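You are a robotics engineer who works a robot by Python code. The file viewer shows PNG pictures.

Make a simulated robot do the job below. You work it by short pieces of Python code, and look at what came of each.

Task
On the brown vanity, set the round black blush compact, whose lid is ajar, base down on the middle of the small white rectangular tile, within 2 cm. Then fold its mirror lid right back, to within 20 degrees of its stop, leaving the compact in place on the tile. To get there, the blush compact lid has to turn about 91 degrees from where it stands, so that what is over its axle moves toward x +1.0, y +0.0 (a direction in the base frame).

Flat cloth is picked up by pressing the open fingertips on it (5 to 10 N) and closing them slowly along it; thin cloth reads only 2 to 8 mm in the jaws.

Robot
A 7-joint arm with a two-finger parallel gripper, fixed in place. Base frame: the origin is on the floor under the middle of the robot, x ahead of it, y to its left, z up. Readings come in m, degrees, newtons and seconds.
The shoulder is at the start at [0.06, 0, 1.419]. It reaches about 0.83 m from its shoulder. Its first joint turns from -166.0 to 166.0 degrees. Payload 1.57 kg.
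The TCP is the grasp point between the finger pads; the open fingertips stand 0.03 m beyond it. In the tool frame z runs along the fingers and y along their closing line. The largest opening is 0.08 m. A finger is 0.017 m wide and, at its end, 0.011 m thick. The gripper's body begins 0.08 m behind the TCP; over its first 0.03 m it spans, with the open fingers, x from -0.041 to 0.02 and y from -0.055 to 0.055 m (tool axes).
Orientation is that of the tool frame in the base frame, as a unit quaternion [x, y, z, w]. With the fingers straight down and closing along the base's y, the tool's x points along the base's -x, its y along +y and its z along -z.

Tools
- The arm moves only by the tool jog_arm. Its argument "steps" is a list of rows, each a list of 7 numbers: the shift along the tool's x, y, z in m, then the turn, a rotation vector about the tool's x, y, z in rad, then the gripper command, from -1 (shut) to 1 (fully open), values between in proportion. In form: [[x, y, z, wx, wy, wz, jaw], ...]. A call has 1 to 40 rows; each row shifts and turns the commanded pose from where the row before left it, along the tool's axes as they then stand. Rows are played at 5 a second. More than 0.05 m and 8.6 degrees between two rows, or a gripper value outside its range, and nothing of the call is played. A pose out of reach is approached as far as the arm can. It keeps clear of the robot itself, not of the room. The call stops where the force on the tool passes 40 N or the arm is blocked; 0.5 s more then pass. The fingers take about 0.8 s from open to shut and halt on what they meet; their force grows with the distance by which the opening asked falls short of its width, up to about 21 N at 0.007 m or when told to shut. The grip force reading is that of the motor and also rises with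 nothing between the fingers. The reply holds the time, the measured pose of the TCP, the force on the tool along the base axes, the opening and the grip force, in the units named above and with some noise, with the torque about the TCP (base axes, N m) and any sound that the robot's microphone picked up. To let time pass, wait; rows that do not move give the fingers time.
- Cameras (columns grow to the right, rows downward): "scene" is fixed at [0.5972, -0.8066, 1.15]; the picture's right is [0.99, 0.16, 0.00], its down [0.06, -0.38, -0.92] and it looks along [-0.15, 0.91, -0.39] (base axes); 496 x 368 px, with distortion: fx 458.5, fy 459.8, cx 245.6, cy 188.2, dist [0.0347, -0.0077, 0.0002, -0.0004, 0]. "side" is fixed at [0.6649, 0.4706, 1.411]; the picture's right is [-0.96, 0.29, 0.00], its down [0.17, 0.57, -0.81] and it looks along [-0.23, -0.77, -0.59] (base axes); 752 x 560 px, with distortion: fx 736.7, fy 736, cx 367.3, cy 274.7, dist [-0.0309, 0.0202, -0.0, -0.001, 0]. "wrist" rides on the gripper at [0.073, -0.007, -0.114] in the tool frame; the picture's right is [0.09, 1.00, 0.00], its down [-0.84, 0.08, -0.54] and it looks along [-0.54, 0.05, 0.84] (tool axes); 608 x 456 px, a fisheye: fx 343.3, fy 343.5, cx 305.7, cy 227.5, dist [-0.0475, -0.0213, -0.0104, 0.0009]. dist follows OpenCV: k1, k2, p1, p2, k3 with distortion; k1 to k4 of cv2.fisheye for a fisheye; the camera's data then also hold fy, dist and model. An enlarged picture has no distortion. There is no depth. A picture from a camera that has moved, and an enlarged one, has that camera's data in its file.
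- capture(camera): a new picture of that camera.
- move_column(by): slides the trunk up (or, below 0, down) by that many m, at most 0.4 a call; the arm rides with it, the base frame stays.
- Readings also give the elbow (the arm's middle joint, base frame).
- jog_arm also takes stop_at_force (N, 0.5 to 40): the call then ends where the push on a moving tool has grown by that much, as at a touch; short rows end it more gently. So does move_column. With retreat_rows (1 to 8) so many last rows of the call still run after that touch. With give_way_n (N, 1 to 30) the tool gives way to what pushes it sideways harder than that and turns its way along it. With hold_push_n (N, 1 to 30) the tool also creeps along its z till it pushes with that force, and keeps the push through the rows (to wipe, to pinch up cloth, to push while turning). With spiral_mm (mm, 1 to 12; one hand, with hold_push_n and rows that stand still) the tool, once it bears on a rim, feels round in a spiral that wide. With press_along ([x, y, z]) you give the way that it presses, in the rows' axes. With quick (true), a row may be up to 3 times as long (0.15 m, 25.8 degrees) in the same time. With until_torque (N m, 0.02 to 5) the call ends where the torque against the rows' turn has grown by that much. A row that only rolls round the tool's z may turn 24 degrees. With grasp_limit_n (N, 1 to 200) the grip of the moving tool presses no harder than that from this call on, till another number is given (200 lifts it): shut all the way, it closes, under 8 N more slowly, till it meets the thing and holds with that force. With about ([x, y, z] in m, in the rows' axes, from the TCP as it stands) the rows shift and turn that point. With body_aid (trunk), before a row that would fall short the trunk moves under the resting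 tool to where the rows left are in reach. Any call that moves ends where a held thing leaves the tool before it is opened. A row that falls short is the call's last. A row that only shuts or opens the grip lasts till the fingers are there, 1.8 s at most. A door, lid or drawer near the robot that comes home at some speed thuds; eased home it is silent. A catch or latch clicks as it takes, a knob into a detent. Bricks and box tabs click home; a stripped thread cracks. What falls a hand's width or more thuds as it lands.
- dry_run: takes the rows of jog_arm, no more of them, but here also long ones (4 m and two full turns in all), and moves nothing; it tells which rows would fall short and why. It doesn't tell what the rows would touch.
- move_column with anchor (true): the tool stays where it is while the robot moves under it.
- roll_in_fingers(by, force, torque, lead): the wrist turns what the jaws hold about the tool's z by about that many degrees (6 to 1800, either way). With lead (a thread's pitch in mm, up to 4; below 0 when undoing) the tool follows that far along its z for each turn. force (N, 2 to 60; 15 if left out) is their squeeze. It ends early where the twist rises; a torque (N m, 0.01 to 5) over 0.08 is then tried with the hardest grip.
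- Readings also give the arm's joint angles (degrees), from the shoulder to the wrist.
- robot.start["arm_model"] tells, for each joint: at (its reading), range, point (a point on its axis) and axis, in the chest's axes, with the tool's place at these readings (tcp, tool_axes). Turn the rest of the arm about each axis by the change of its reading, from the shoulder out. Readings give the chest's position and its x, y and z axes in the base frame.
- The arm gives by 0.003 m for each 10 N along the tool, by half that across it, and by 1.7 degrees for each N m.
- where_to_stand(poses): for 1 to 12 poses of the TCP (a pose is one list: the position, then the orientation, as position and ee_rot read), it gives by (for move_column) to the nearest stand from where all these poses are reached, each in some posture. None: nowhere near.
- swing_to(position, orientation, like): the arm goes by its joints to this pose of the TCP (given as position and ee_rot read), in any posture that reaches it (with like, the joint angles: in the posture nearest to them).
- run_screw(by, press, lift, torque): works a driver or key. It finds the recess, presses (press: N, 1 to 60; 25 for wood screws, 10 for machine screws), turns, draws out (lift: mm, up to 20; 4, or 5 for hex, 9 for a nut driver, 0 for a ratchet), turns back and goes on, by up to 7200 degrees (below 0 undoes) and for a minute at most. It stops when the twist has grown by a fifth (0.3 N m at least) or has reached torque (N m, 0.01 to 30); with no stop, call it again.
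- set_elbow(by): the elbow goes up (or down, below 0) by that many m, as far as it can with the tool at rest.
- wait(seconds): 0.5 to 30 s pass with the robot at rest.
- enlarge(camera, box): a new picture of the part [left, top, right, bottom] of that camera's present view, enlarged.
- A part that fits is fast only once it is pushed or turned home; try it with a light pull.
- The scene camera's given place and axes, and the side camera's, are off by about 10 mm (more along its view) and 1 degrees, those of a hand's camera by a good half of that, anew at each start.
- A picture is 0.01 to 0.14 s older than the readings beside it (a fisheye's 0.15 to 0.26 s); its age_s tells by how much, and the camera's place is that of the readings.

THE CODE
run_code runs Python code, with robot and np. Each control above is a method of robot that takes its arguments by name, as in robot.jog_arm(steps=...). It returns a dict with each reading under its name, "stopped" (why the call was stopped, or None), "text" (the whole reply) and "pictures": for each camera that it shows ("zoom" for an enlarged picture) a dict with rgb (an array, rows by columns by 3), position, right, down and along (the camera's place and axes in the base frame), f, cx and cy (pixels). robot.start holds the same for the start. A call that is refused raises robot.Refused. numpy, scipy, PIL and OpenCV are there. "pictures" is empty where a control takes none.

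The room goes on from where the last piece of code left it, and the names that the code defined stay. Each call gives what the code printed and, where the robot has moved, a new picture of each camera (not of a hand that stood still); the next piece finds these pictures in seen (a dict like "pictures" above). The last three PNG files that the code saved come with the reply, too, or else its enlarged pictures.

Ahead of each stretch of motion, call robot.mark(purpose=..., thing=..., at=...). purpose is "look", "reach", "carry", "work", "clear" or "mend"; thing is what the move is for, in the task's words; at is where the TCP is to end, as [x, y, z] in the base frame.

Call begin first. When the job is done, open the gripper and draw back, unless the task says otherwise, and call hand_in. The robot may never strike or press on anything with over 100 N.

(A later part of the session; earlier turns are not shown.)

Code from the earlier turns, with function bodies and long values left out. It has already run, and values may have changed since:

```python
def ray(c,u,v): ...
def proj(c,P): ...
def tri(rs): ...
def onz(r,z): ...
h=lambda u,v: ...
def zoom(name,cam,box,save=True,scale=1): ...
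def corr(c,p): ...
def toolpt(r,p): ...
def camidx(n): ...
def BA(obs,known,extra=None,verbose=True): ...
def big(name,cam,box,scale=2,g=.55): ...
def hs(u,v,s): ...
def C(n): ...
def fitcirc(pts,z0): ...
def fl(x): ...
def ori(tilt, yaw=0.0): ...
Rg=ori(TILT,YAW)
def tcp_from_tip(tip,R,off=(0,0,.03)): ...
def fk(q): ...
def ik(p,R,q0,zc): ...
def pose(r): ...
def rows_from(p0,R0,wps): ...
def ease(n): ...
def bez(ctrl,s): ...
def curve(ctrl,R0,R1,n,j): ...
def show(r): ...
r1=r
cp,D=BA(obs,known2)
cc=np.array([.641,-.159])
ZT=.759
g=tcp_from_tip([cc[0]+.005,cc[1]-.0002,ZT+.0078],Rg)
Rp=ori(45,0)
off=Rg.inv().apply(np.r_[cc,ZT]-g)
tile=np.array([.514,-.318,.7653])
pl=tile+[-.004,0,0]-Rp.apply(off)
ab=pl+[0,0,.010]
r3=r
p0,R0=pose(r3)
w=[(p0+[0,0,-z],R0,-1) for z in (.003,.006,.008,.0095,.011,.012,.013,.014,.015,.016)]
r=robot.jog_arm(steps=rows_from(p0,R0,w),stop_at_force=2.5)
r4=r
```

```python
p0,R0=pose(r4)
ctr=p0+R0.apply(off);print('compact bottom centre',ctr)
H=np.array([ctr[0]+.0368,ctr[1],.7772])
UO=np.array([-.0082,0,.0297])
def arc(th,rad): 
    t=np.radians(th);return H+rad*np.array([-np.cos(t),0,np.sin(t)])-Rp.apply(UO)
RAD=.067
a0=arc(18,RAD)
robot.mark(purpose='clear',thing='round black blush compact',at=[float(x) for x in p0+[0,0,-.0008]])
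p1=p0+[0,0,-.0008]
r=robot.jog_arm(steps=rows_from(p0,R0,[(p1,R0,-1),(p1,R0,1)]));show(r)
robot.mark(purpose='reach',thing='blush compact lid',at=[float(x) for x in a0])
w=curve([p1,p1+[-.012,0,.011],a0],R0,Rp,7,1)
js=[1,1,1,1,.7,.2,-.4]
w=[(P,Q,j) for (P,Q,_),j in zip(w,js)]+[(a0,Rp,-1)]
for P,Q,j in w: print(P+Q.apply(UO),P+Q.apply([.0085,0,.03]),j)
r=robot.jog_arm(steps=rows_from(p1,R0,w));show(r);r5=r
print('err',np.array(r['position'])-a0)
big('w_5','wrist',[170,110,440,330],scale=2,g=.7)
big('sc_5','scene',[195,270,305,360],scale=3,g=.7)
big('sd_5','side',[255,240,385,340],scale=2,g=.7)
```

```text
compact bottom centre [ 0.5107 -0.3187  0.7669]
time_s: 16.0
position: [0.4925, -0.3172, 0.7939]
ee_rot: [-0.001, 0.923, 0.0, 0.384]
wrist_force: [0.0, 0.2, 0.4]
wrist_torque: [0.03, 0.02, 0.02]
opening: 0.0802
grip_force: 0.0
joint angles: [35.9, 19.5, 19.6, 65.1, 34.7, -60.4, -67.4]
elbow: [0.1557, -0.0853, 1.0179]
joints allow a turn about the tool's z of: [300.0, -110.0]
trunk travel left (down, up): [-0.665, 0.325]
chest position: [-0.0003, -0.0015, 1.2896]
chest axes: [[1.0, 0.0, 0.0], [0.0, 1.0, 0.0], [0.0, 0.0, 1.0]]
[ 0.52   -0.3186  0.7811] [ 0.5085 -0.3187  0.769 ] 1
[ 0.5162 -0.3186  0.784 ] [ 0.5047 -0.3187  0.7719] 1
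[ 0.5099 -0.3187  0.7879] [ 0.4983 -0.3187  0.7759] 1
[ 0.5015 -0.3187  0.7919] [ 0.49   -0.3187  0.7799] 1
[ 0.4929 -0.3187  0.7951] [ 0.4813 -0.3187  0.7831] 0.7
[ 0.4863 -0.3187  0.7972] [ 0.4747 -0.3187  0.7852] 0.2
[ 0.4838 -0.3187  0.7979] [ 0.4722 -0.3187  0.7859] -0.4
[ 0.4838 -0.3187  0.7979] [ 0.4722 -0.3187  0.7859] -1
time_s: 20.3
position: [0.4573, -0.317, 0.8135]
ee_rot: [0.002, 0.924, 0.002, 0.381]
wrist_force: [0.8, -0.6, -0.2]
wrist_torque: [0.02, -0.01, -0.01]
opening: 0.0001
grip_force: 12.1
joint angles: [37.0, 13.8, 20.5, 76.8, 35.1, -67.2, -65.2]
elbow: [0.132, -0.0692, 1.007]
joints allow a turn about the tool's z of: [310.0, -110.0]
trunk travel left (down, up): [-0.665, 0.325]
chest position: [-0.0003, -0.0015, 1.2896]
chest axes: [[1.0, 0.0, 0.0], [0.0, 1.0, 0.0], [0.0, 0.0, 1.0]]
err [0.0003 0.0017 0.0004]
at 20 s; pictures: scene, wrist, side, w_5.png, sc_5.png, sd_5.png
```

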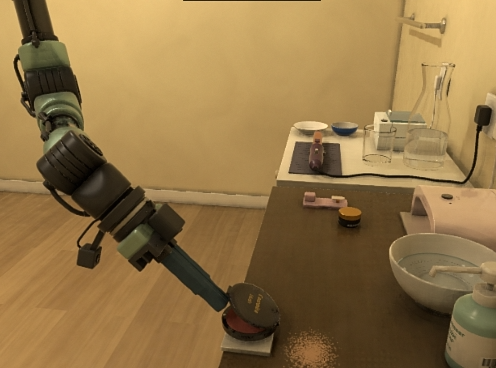

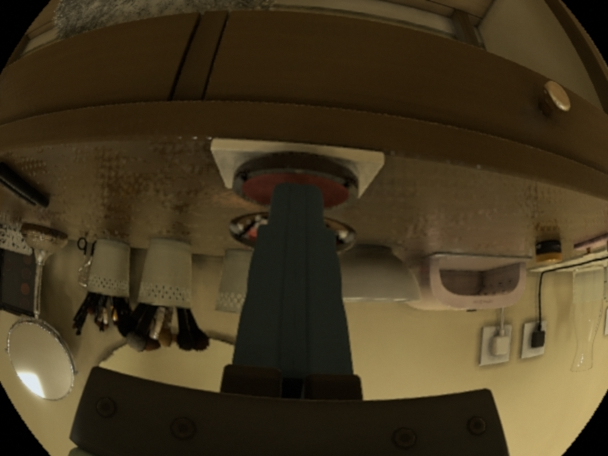

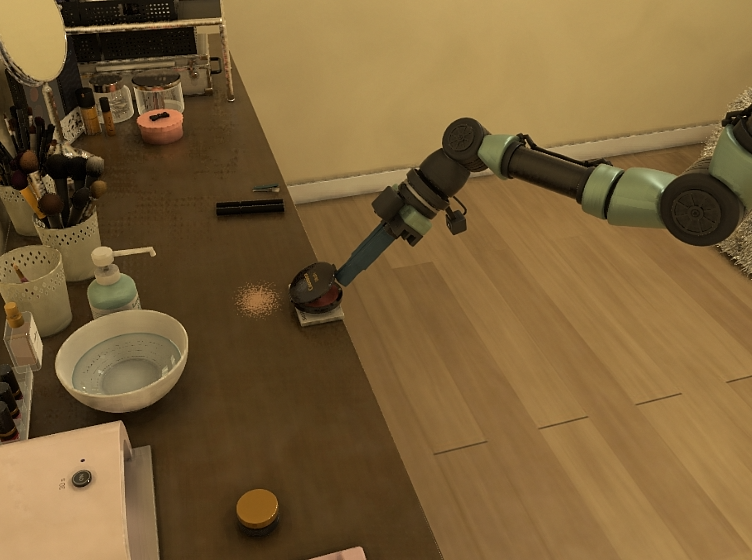

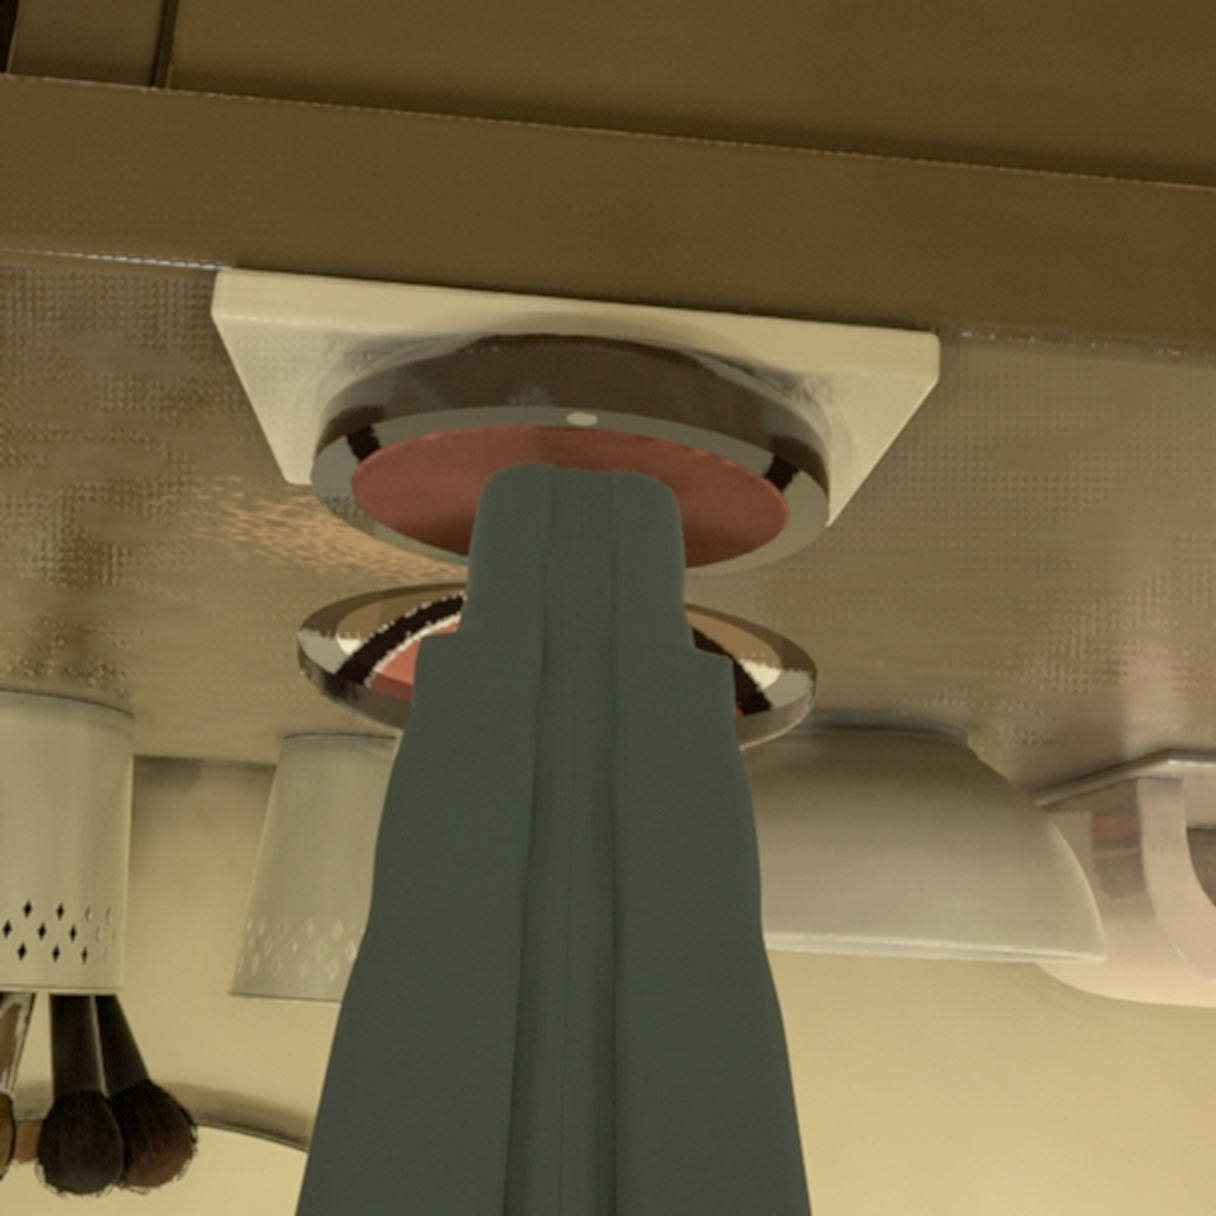

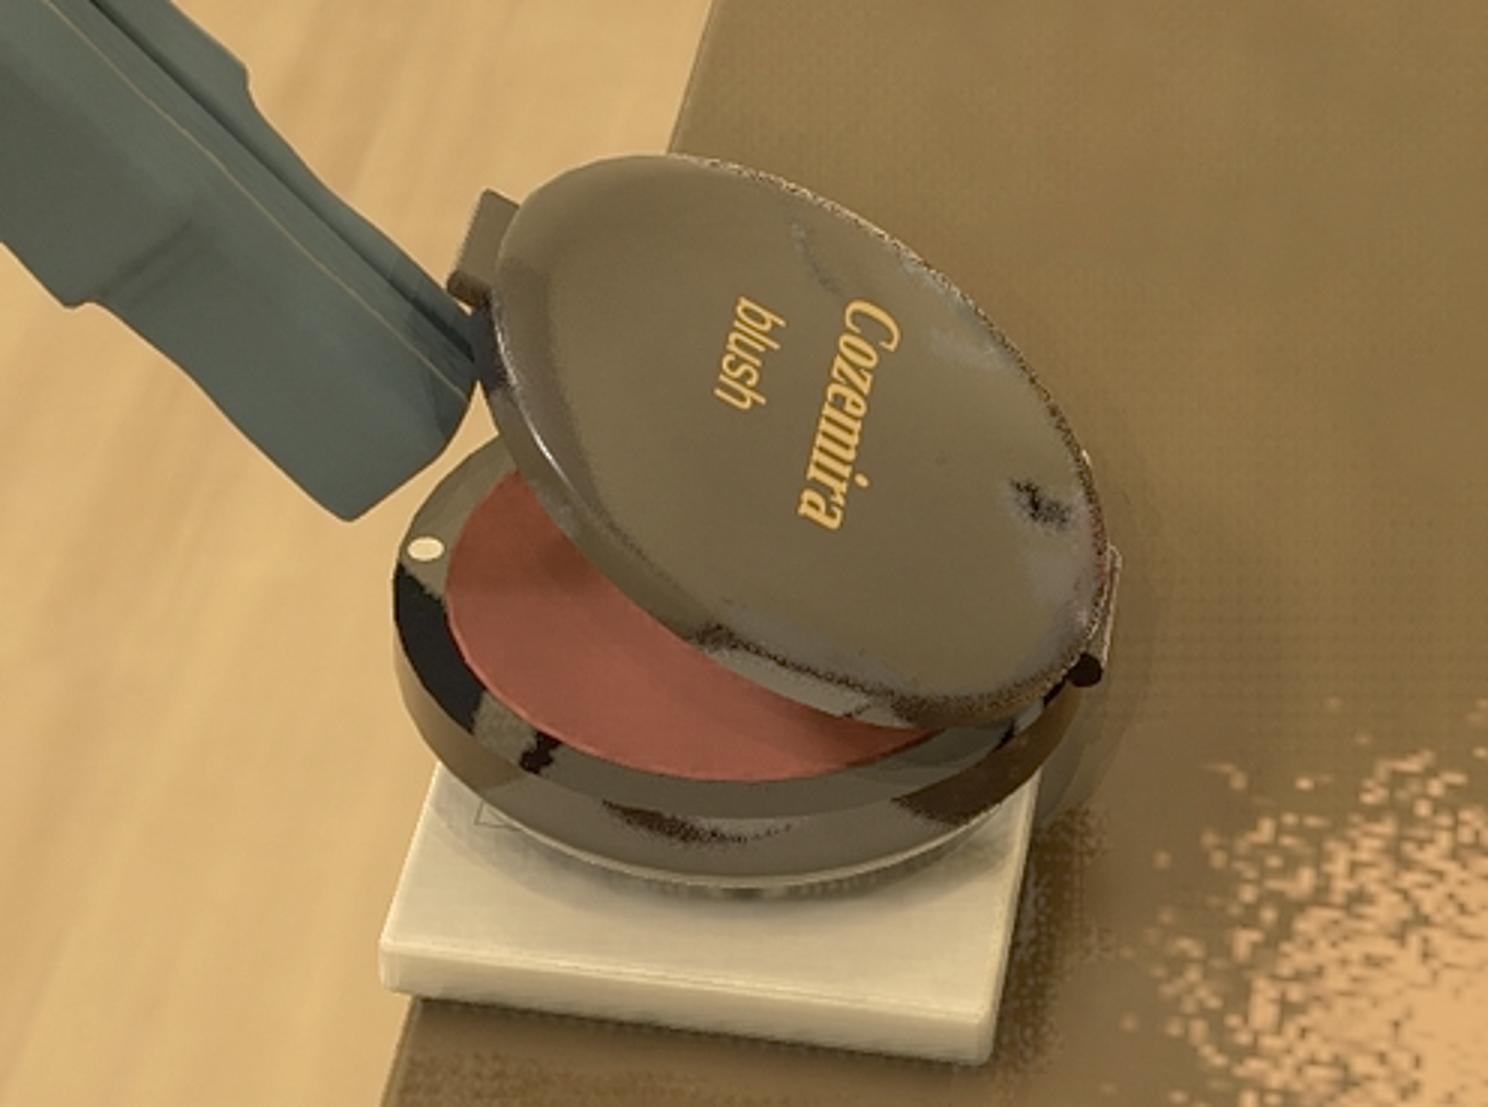

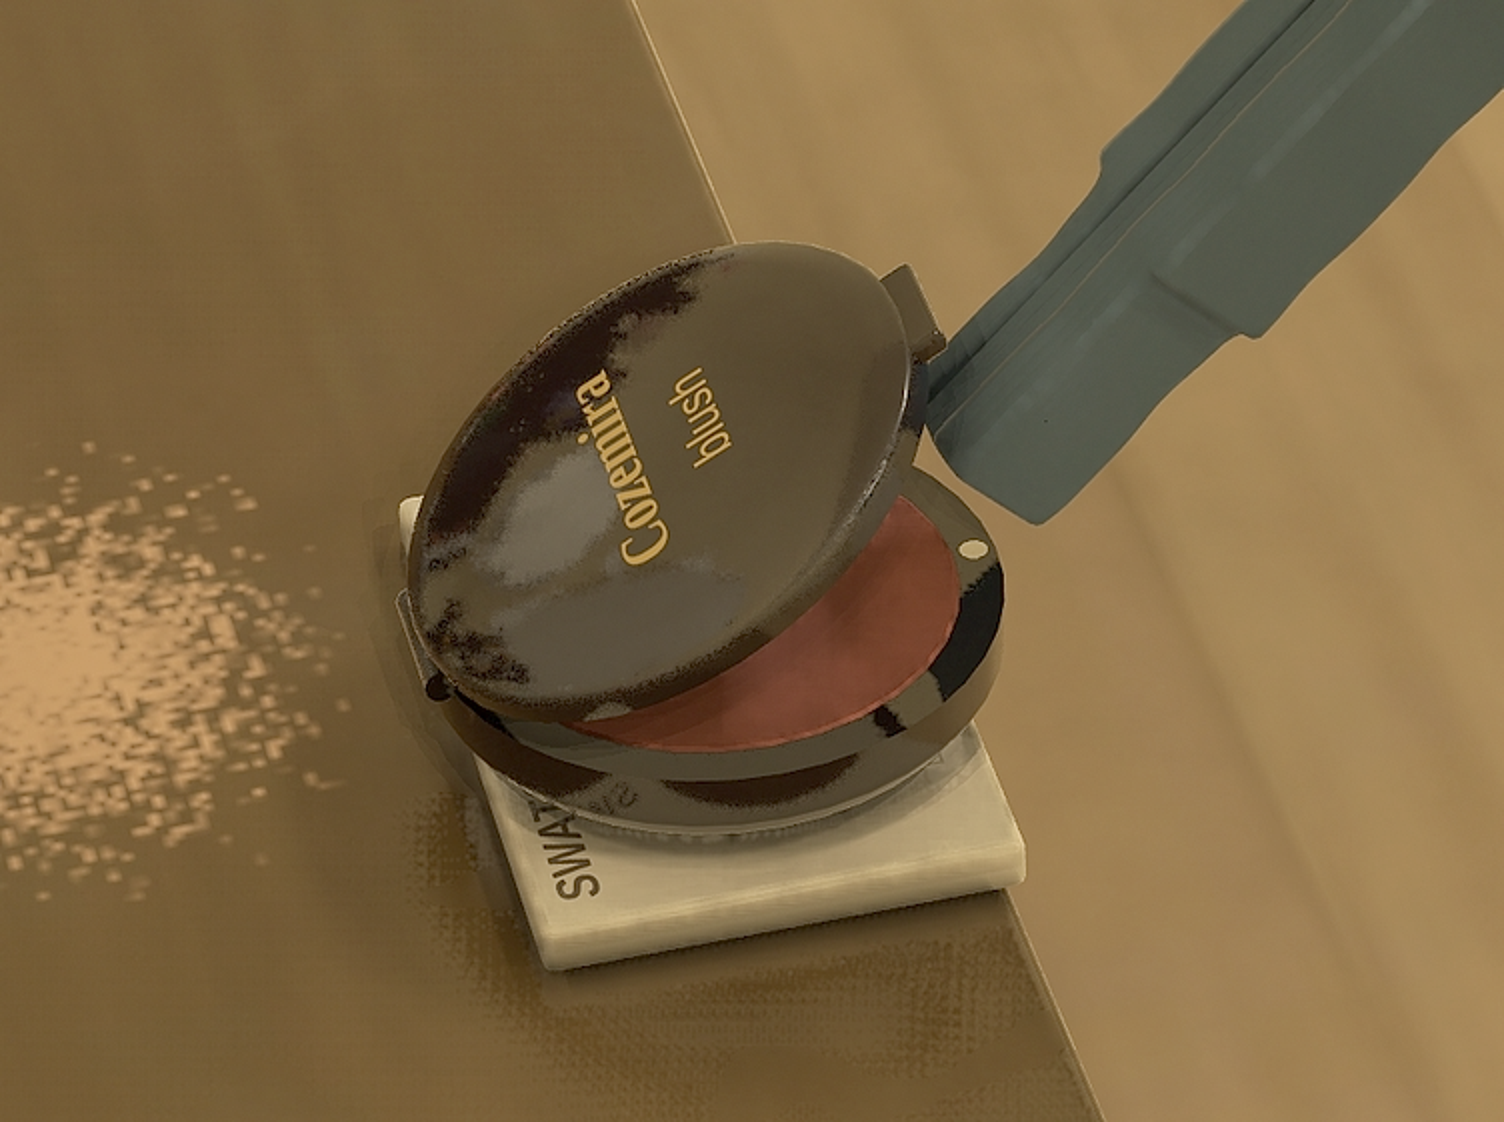

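```python
mag5,e=tri([ray(C('sc_5'),*hs(425,549,3)),ray(C('sd_5'),*h(972,549)),ray(C('w_5'),*h(582,418))]);print('mag',mag5,e)
print('tabA',tri([ray(C('sc_5'),*hs(487,189,3)),ray(C('sd_5'),*h(940,335))]))
print('hinge',onz(ray(C('sc_5'),*hs(1086,671,3)),mag5[2]+.0003),onz(ray(C('sd_5'),*h(437,690)),mag5[2]+.0003))
p0,R0=pose(r5)
H=np.array([mag5[0]+.0693,mag5[1],mag5[2]]);print('H',H)
RAD=.0665
robot.mark(purpose='work',thing='blush compact lid',at=[float(x) for x in arc(117,RAD)])
w=[(arc(t,RAD),Rp,-1) for t in (22,26,29,32,35.5,39,43,47,51,55)]
r=robot.jog_arm(steps=rows_from(p0,R0,w),stop_at_force=5);show(r);r6=r
print('err',np.array(r['position'])-w[-1][0])
big('w_6','wrist',[170,60,440,330],scale=2,g=.7)
big('sc_6','scene',[195,270,305,360],scale=3,g=.7)
big('sd_6','side',[255,240,385,340],scale=2,g=.7)
```

```text
mag [ 0.4795 -0.3175  0.7773] [np.float64(0.9), np.float64(0.6), np.float64(1.2)]
tabA (array([ 0.4844, -0.3099,  0.8159]), [np.float64(0.1), np.float64(0.1)])
hinge [ 0.5486 -0.3272  0.7776] [ 0.5491 -0.308   0.7776]
H [ 0.5488 -0.3175  0.7773]
time_s: 22.7
position: [0.4826, -0.3173, 0.8459]
ee_rot: [0.0, 0.924, -0.003, 0.382]
wrist_force: [0.5, -0.2, 0.3]
wrist_torque: [0.01, -0.01, -0.01]
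opening: 0.0001
grip_force: 12.5
joint angles: [35.3, 16.4, 19.2, 79.4, 32.2, -69.2, -59.7]
elbow: [0.1454, -0.0729, 1.0092]
joints allow a turn about the tool's z of: [310.0, -110.0]
trunk travel left (down, up): [-0.665, 0.325]
chest position: [-0.0003, -0.0015, 1.2896]
chest axes: [[1.0, 0.0, 0.0], [0.0, 1.0, 0.0], [0.0, 0.0, 1.0]]
err [-0.0013  0.0002 -0.0011]
at 23 s; pictures: scene, wrist, side, w_6.png, sc_6.png, sd_6.png
```

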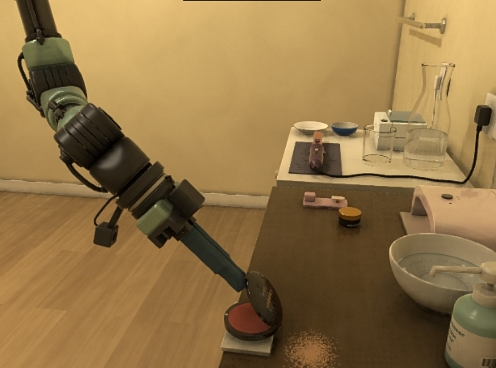

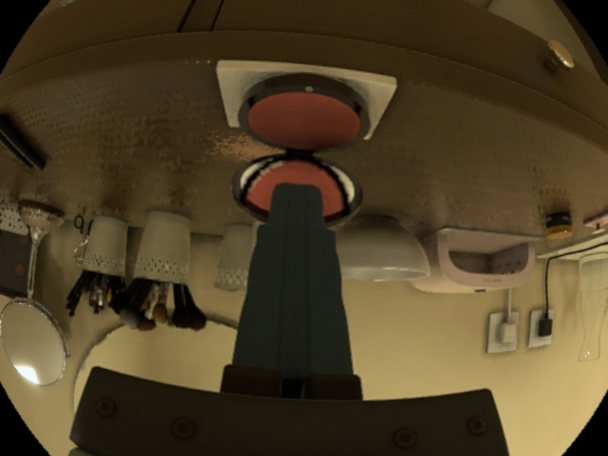

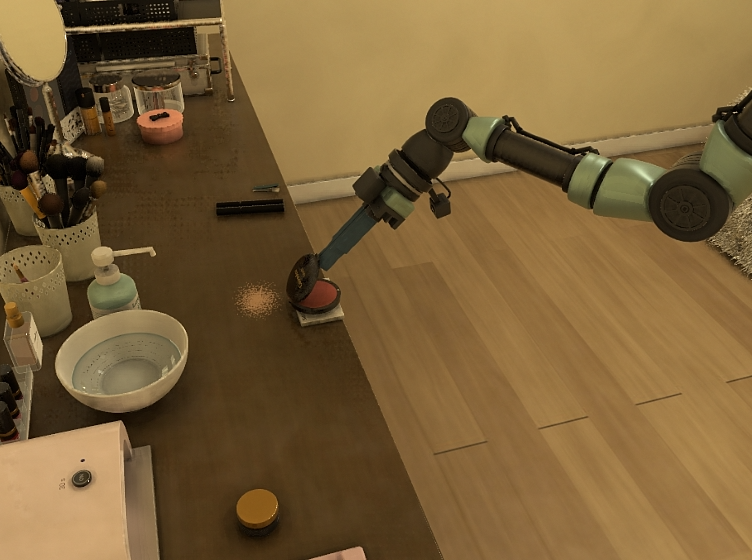

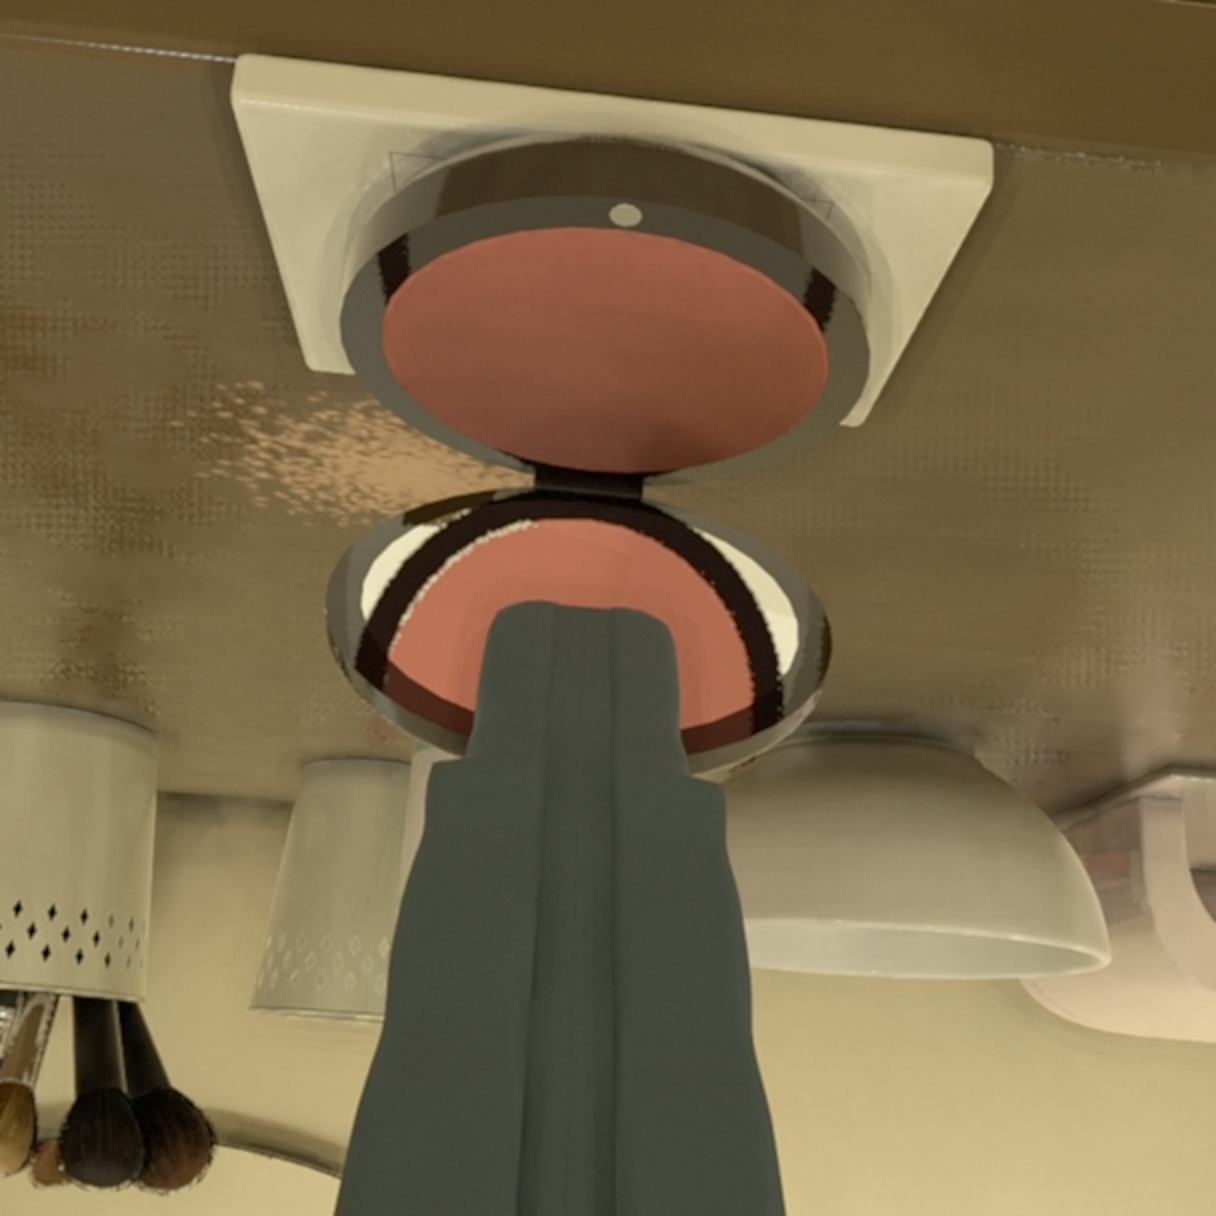

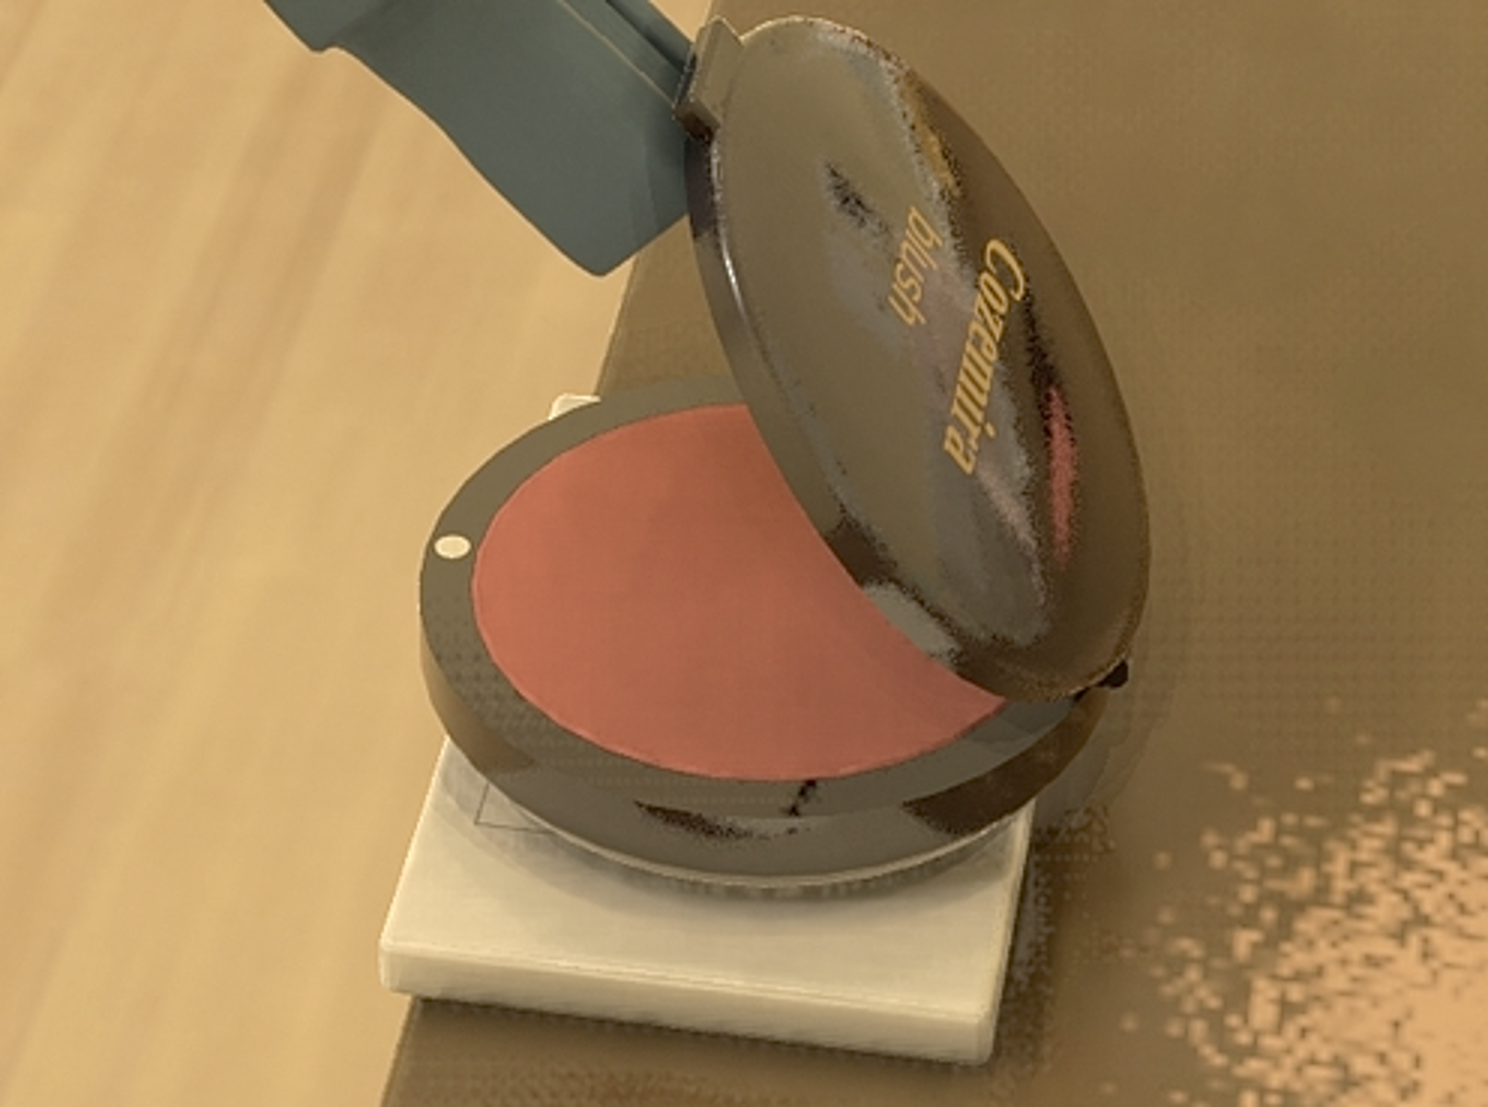

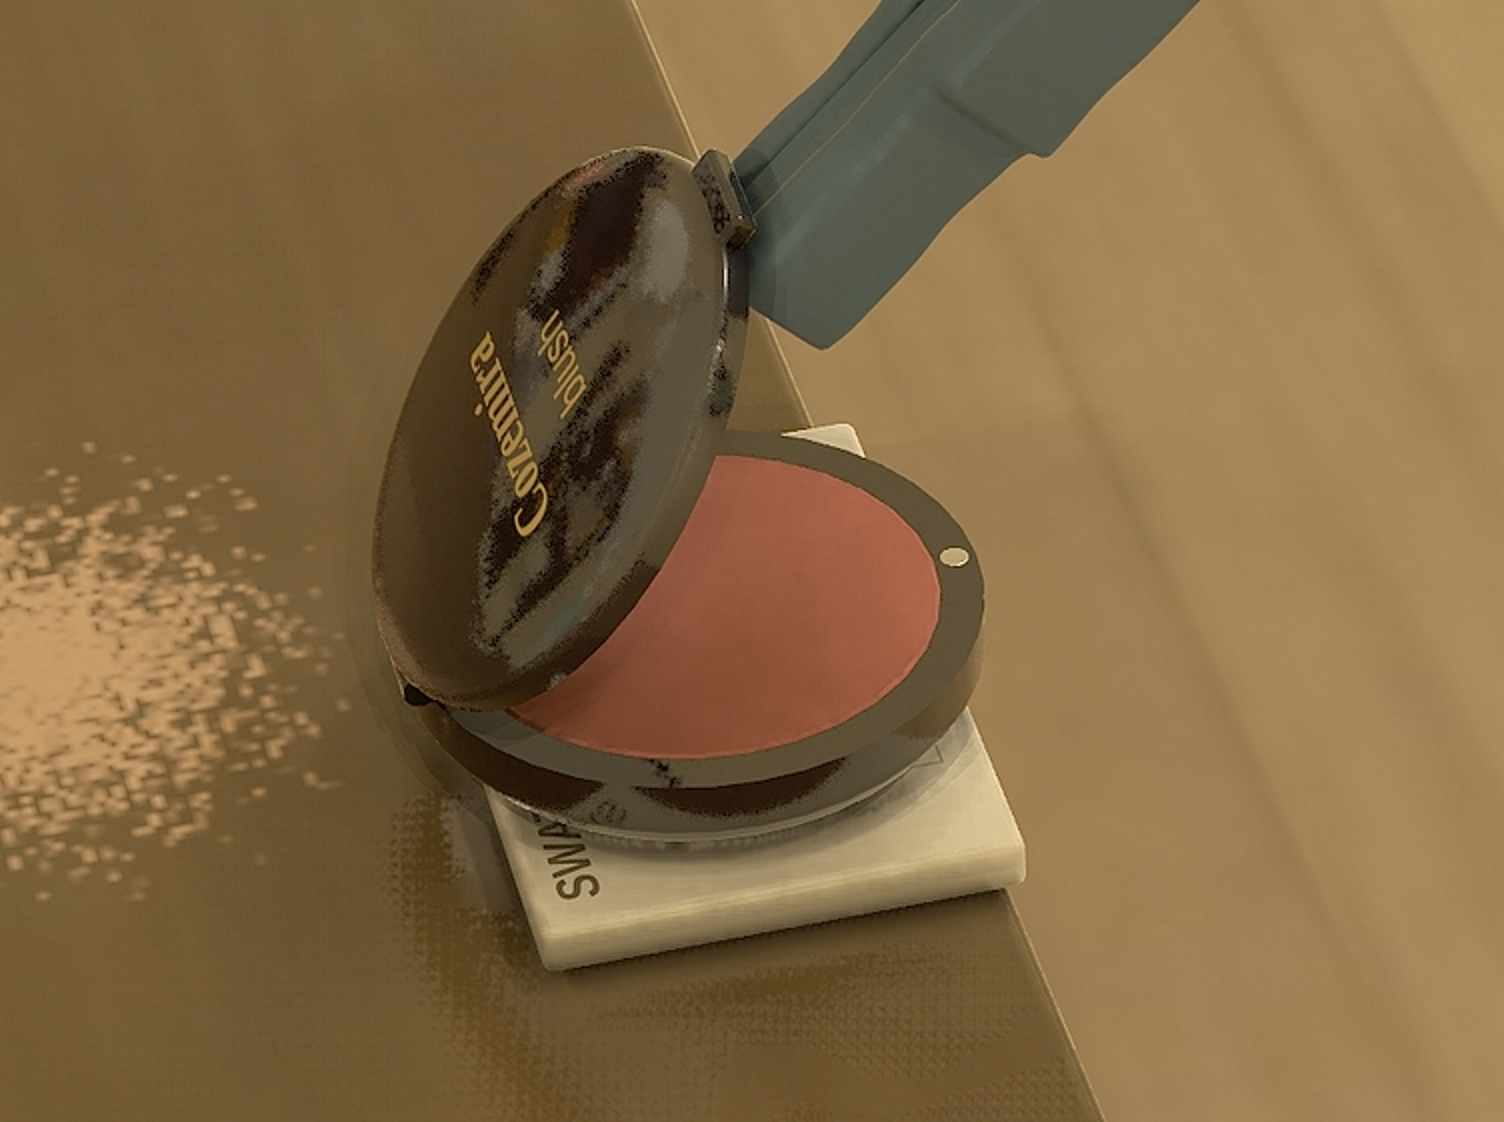

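```python
mag6,e=tri([ray(C('sc_6'),*hs(452,547,3)),ray(C('sd_6'),*h(954,557)),ray(C('w_6'),*h(625,214))]);print('mag',mag6,e)
tA,e=tri([ray(C('sc_6'),*hs(720,18,3)),ray(C('sd_6'),*h(745,222))]);print(tA,e)
H=np.array([mag6[0]+.0693,H[1],H[2]]);print('H',H)
def pol(P): d=P-H;return np.degrees(np.arctan2(d[2],-d[0])),np.hypot(d[0],d[2])
print('tab',pol(tA));print('U',pol(toolpt(r6,UO)))
pc=w[-1][0]
th0,RAD=pol(pc+Rp.apply(UO));print(th0,RAD)
w=[(arc(t,RAD),Rp,-1) for t in np.linspace(th0,73,6)[1:]]
r=robot.jog_arm(steps=rows_from(pc,Rp,w),stop_at_force=5);show(r);r7=r
print('err',np.array(r['position'])-w[-1][0])
big('w_7','wrist',[170,50,440,320],scale=2,g=.7)
big('sc_7','scene',[195,260,325,360],scale=3,g=.7)
big('sd_7','side',[255,240,385,340],scale=2,g=.7)
```

```text
mag [ 0.4824 -0.3166  0.7774] [np.float64(1.1), np.float64(0.7), np.float64(1.5)]
[ 0.508  -0.3088  0.8381] [np.float64(0.4), np.float64(0.4)]
H [ 0.5517 -0.3175  0.7773]
tab (np.float64(54.30152120894048), np.float64(0.07480588489800803))
U (np.float64(51.57870490307195), np.float64(0.06805095882369888))
53.04271174640072 0.06817007544872443
time_s: 24.2
position: [0.5032, -0.3185, 0.8568]
ee_rot: [0.0, 0.924, -0.002, 0.382]
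wrist_force: [-0.7, 0.2, 0.1]
wrist_torque: [0.01, -0.02, -0.03]
opening: 0.0001
grip_force: 12.4
joint angles: [34.5, 19.5, 18.4, 77.4, 30.6, -69.0, -57.7]
elbow: [0.1592, -0.0809, 1.0148]
joints allow a turn about the tool's z of: [310.0, -120.0]
trunk travel left (down, up): [-0.665, 0.325]
chest position: [-0.0003, -0.0015, 1.2896]
chest axes: [[1.0, 0.0, 0.0], [0.0, 1.0, 0.0], [0.0, 0.0, 1.0]]
err [-0.0017 -0.001  -0.0009]
at 24 s; pictures: scene, wrist, side, w_7.png, sc_7.png, sd_7.png
```

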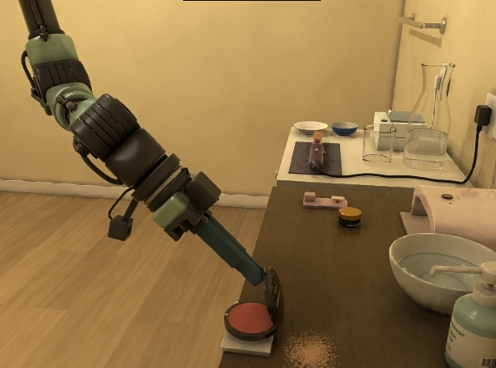

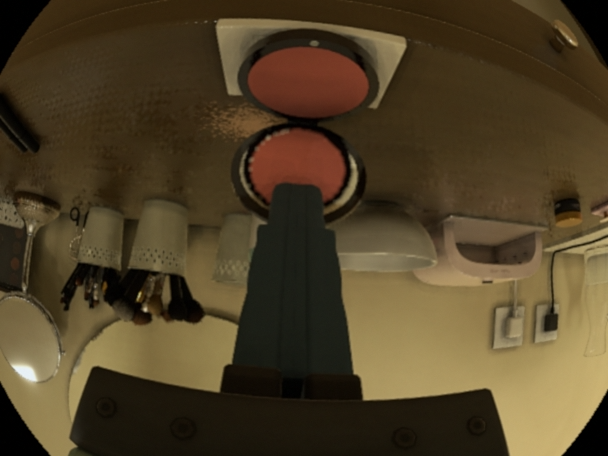

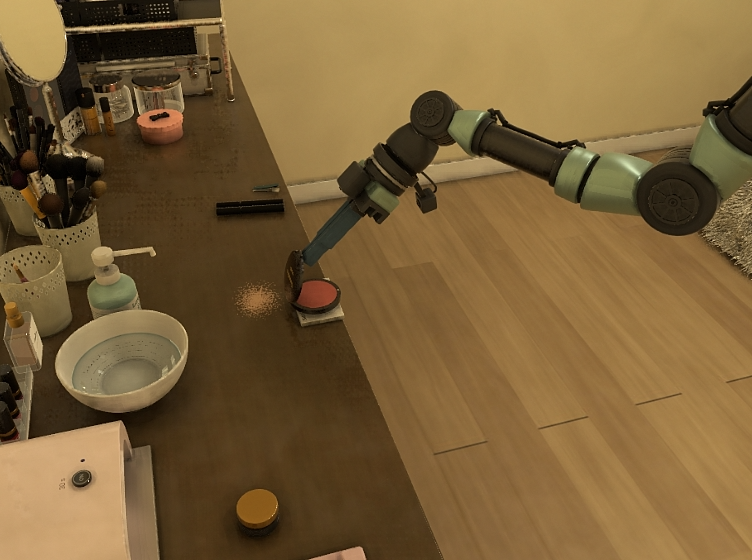

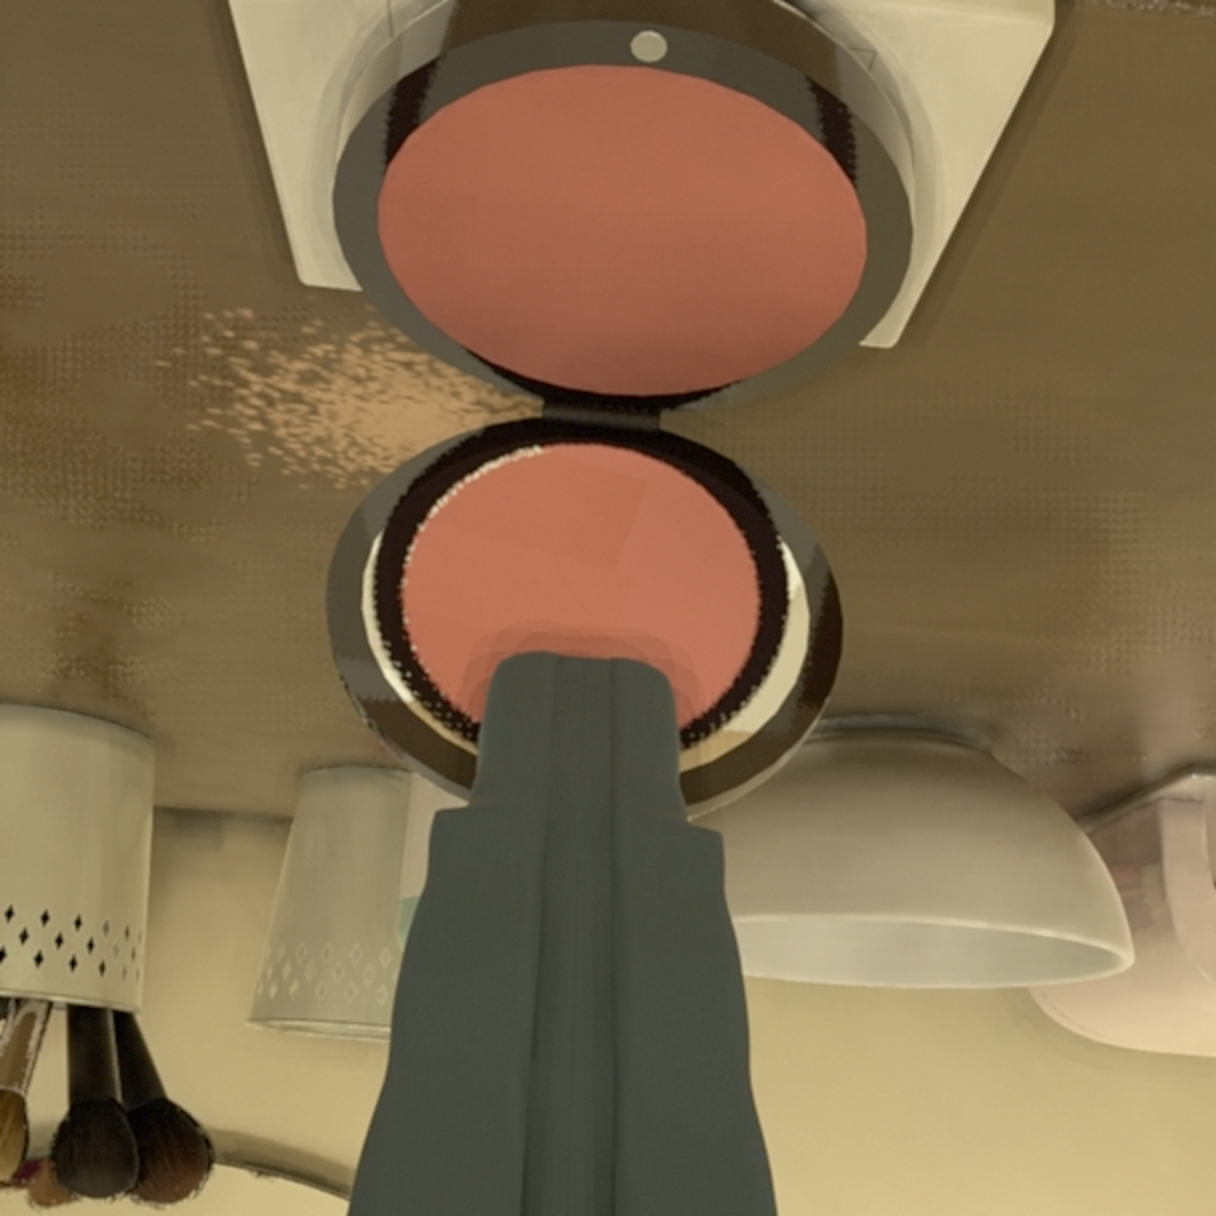

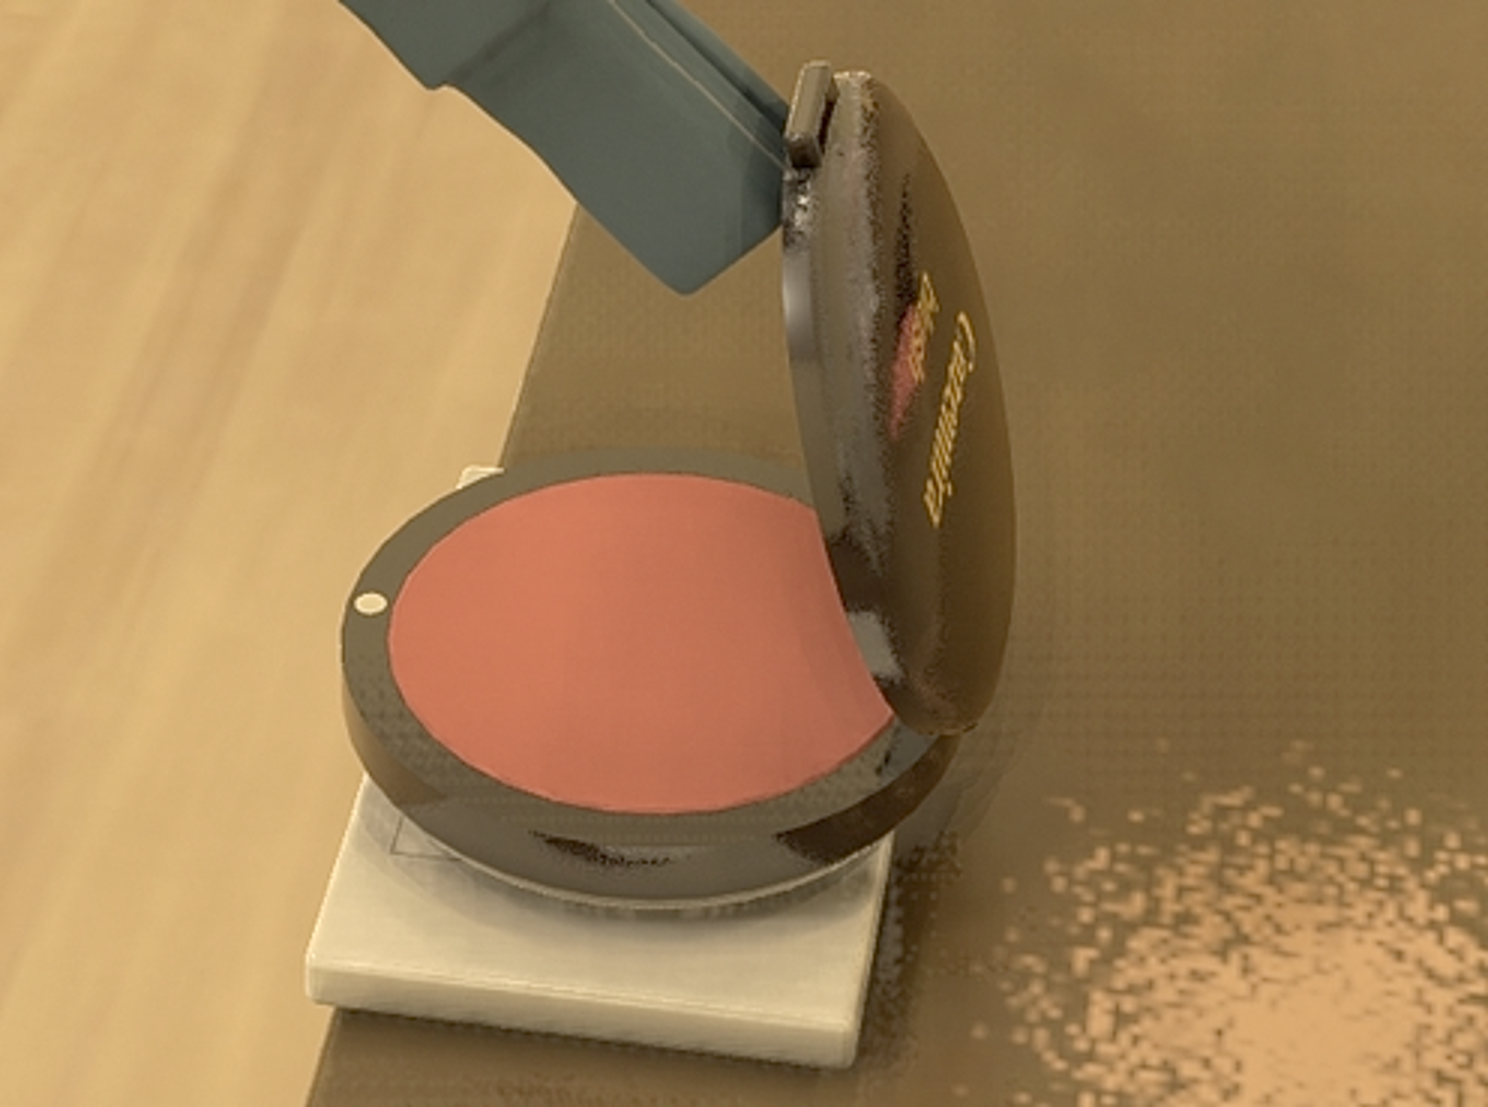

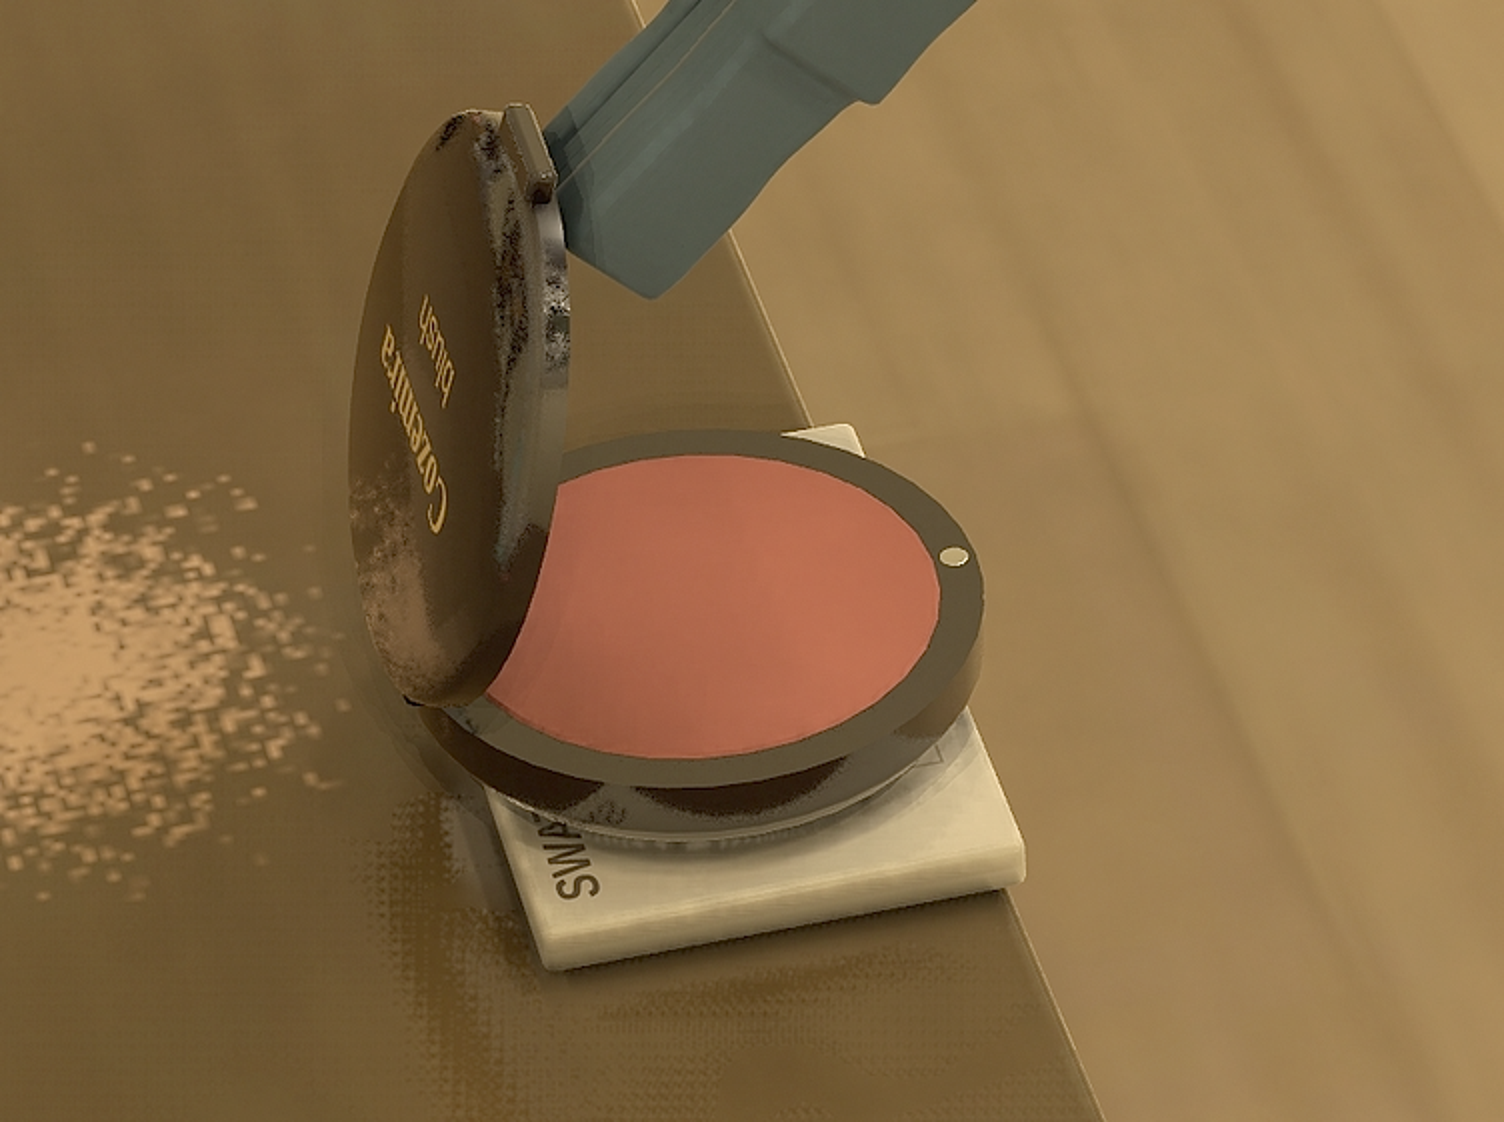

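```python
pc=w[-1][0]
w=[(arc(t,RAD),Rp,-1) for t in (77,81,85,89,93,97,101,105,108.5,111.5,114,116,117)]
r=robot.jog_arm(steps=rows_from(pc,Rp,w),stop_at_force=5);show(r);r8=r
print('err',np.array(r['position'])-w[-1][0],pol(toolpt(r8,UO)))
big('w_8','wrist',[150,0,470,300],scale=2,g=.7)
big('sc_8','scene',[205,260,335,360],scale=3,g=.7)
big('sd_8','side',[235,240,365,340],scale=2,g=.7)
```

```text
time_s: 27.1
position: [0.5548, -0.3185, 0.8525]
ee_rot: [0.0, 0.924, -0.002, 0.382]
wrist_force: [-0.8, -0.2, -0.1]
wrist_torque: [0.02, 0.0, 0.03]
opening: 0.0001
grip_force: 12.2
joint angles: [32.9, 27.4, 17.0, 64.7, 28.4, -62.4, -56.9]
elbow: [0.1916, -0.0943, 1.0364]
joints allow a turn about the tool's z of: [300.0, -120.0]
trunk travel left (down, up): [-0.665, 0.325]
chest position: [-0.0003, -0.0015, 1.2896]
chest axes: [[1.0, 0.0, 0.0], [0.0, 1.0, 0.0], [0.0, 0.0, 1.0]]
err [-0.001  -0.001  -0.0008] (np.float64(116.5290806957213), np.float64(0.06696616921969081))
at 27 s; pictures: scene, wrist, side, w_8.png, sc_8.png, sd_8.png
```

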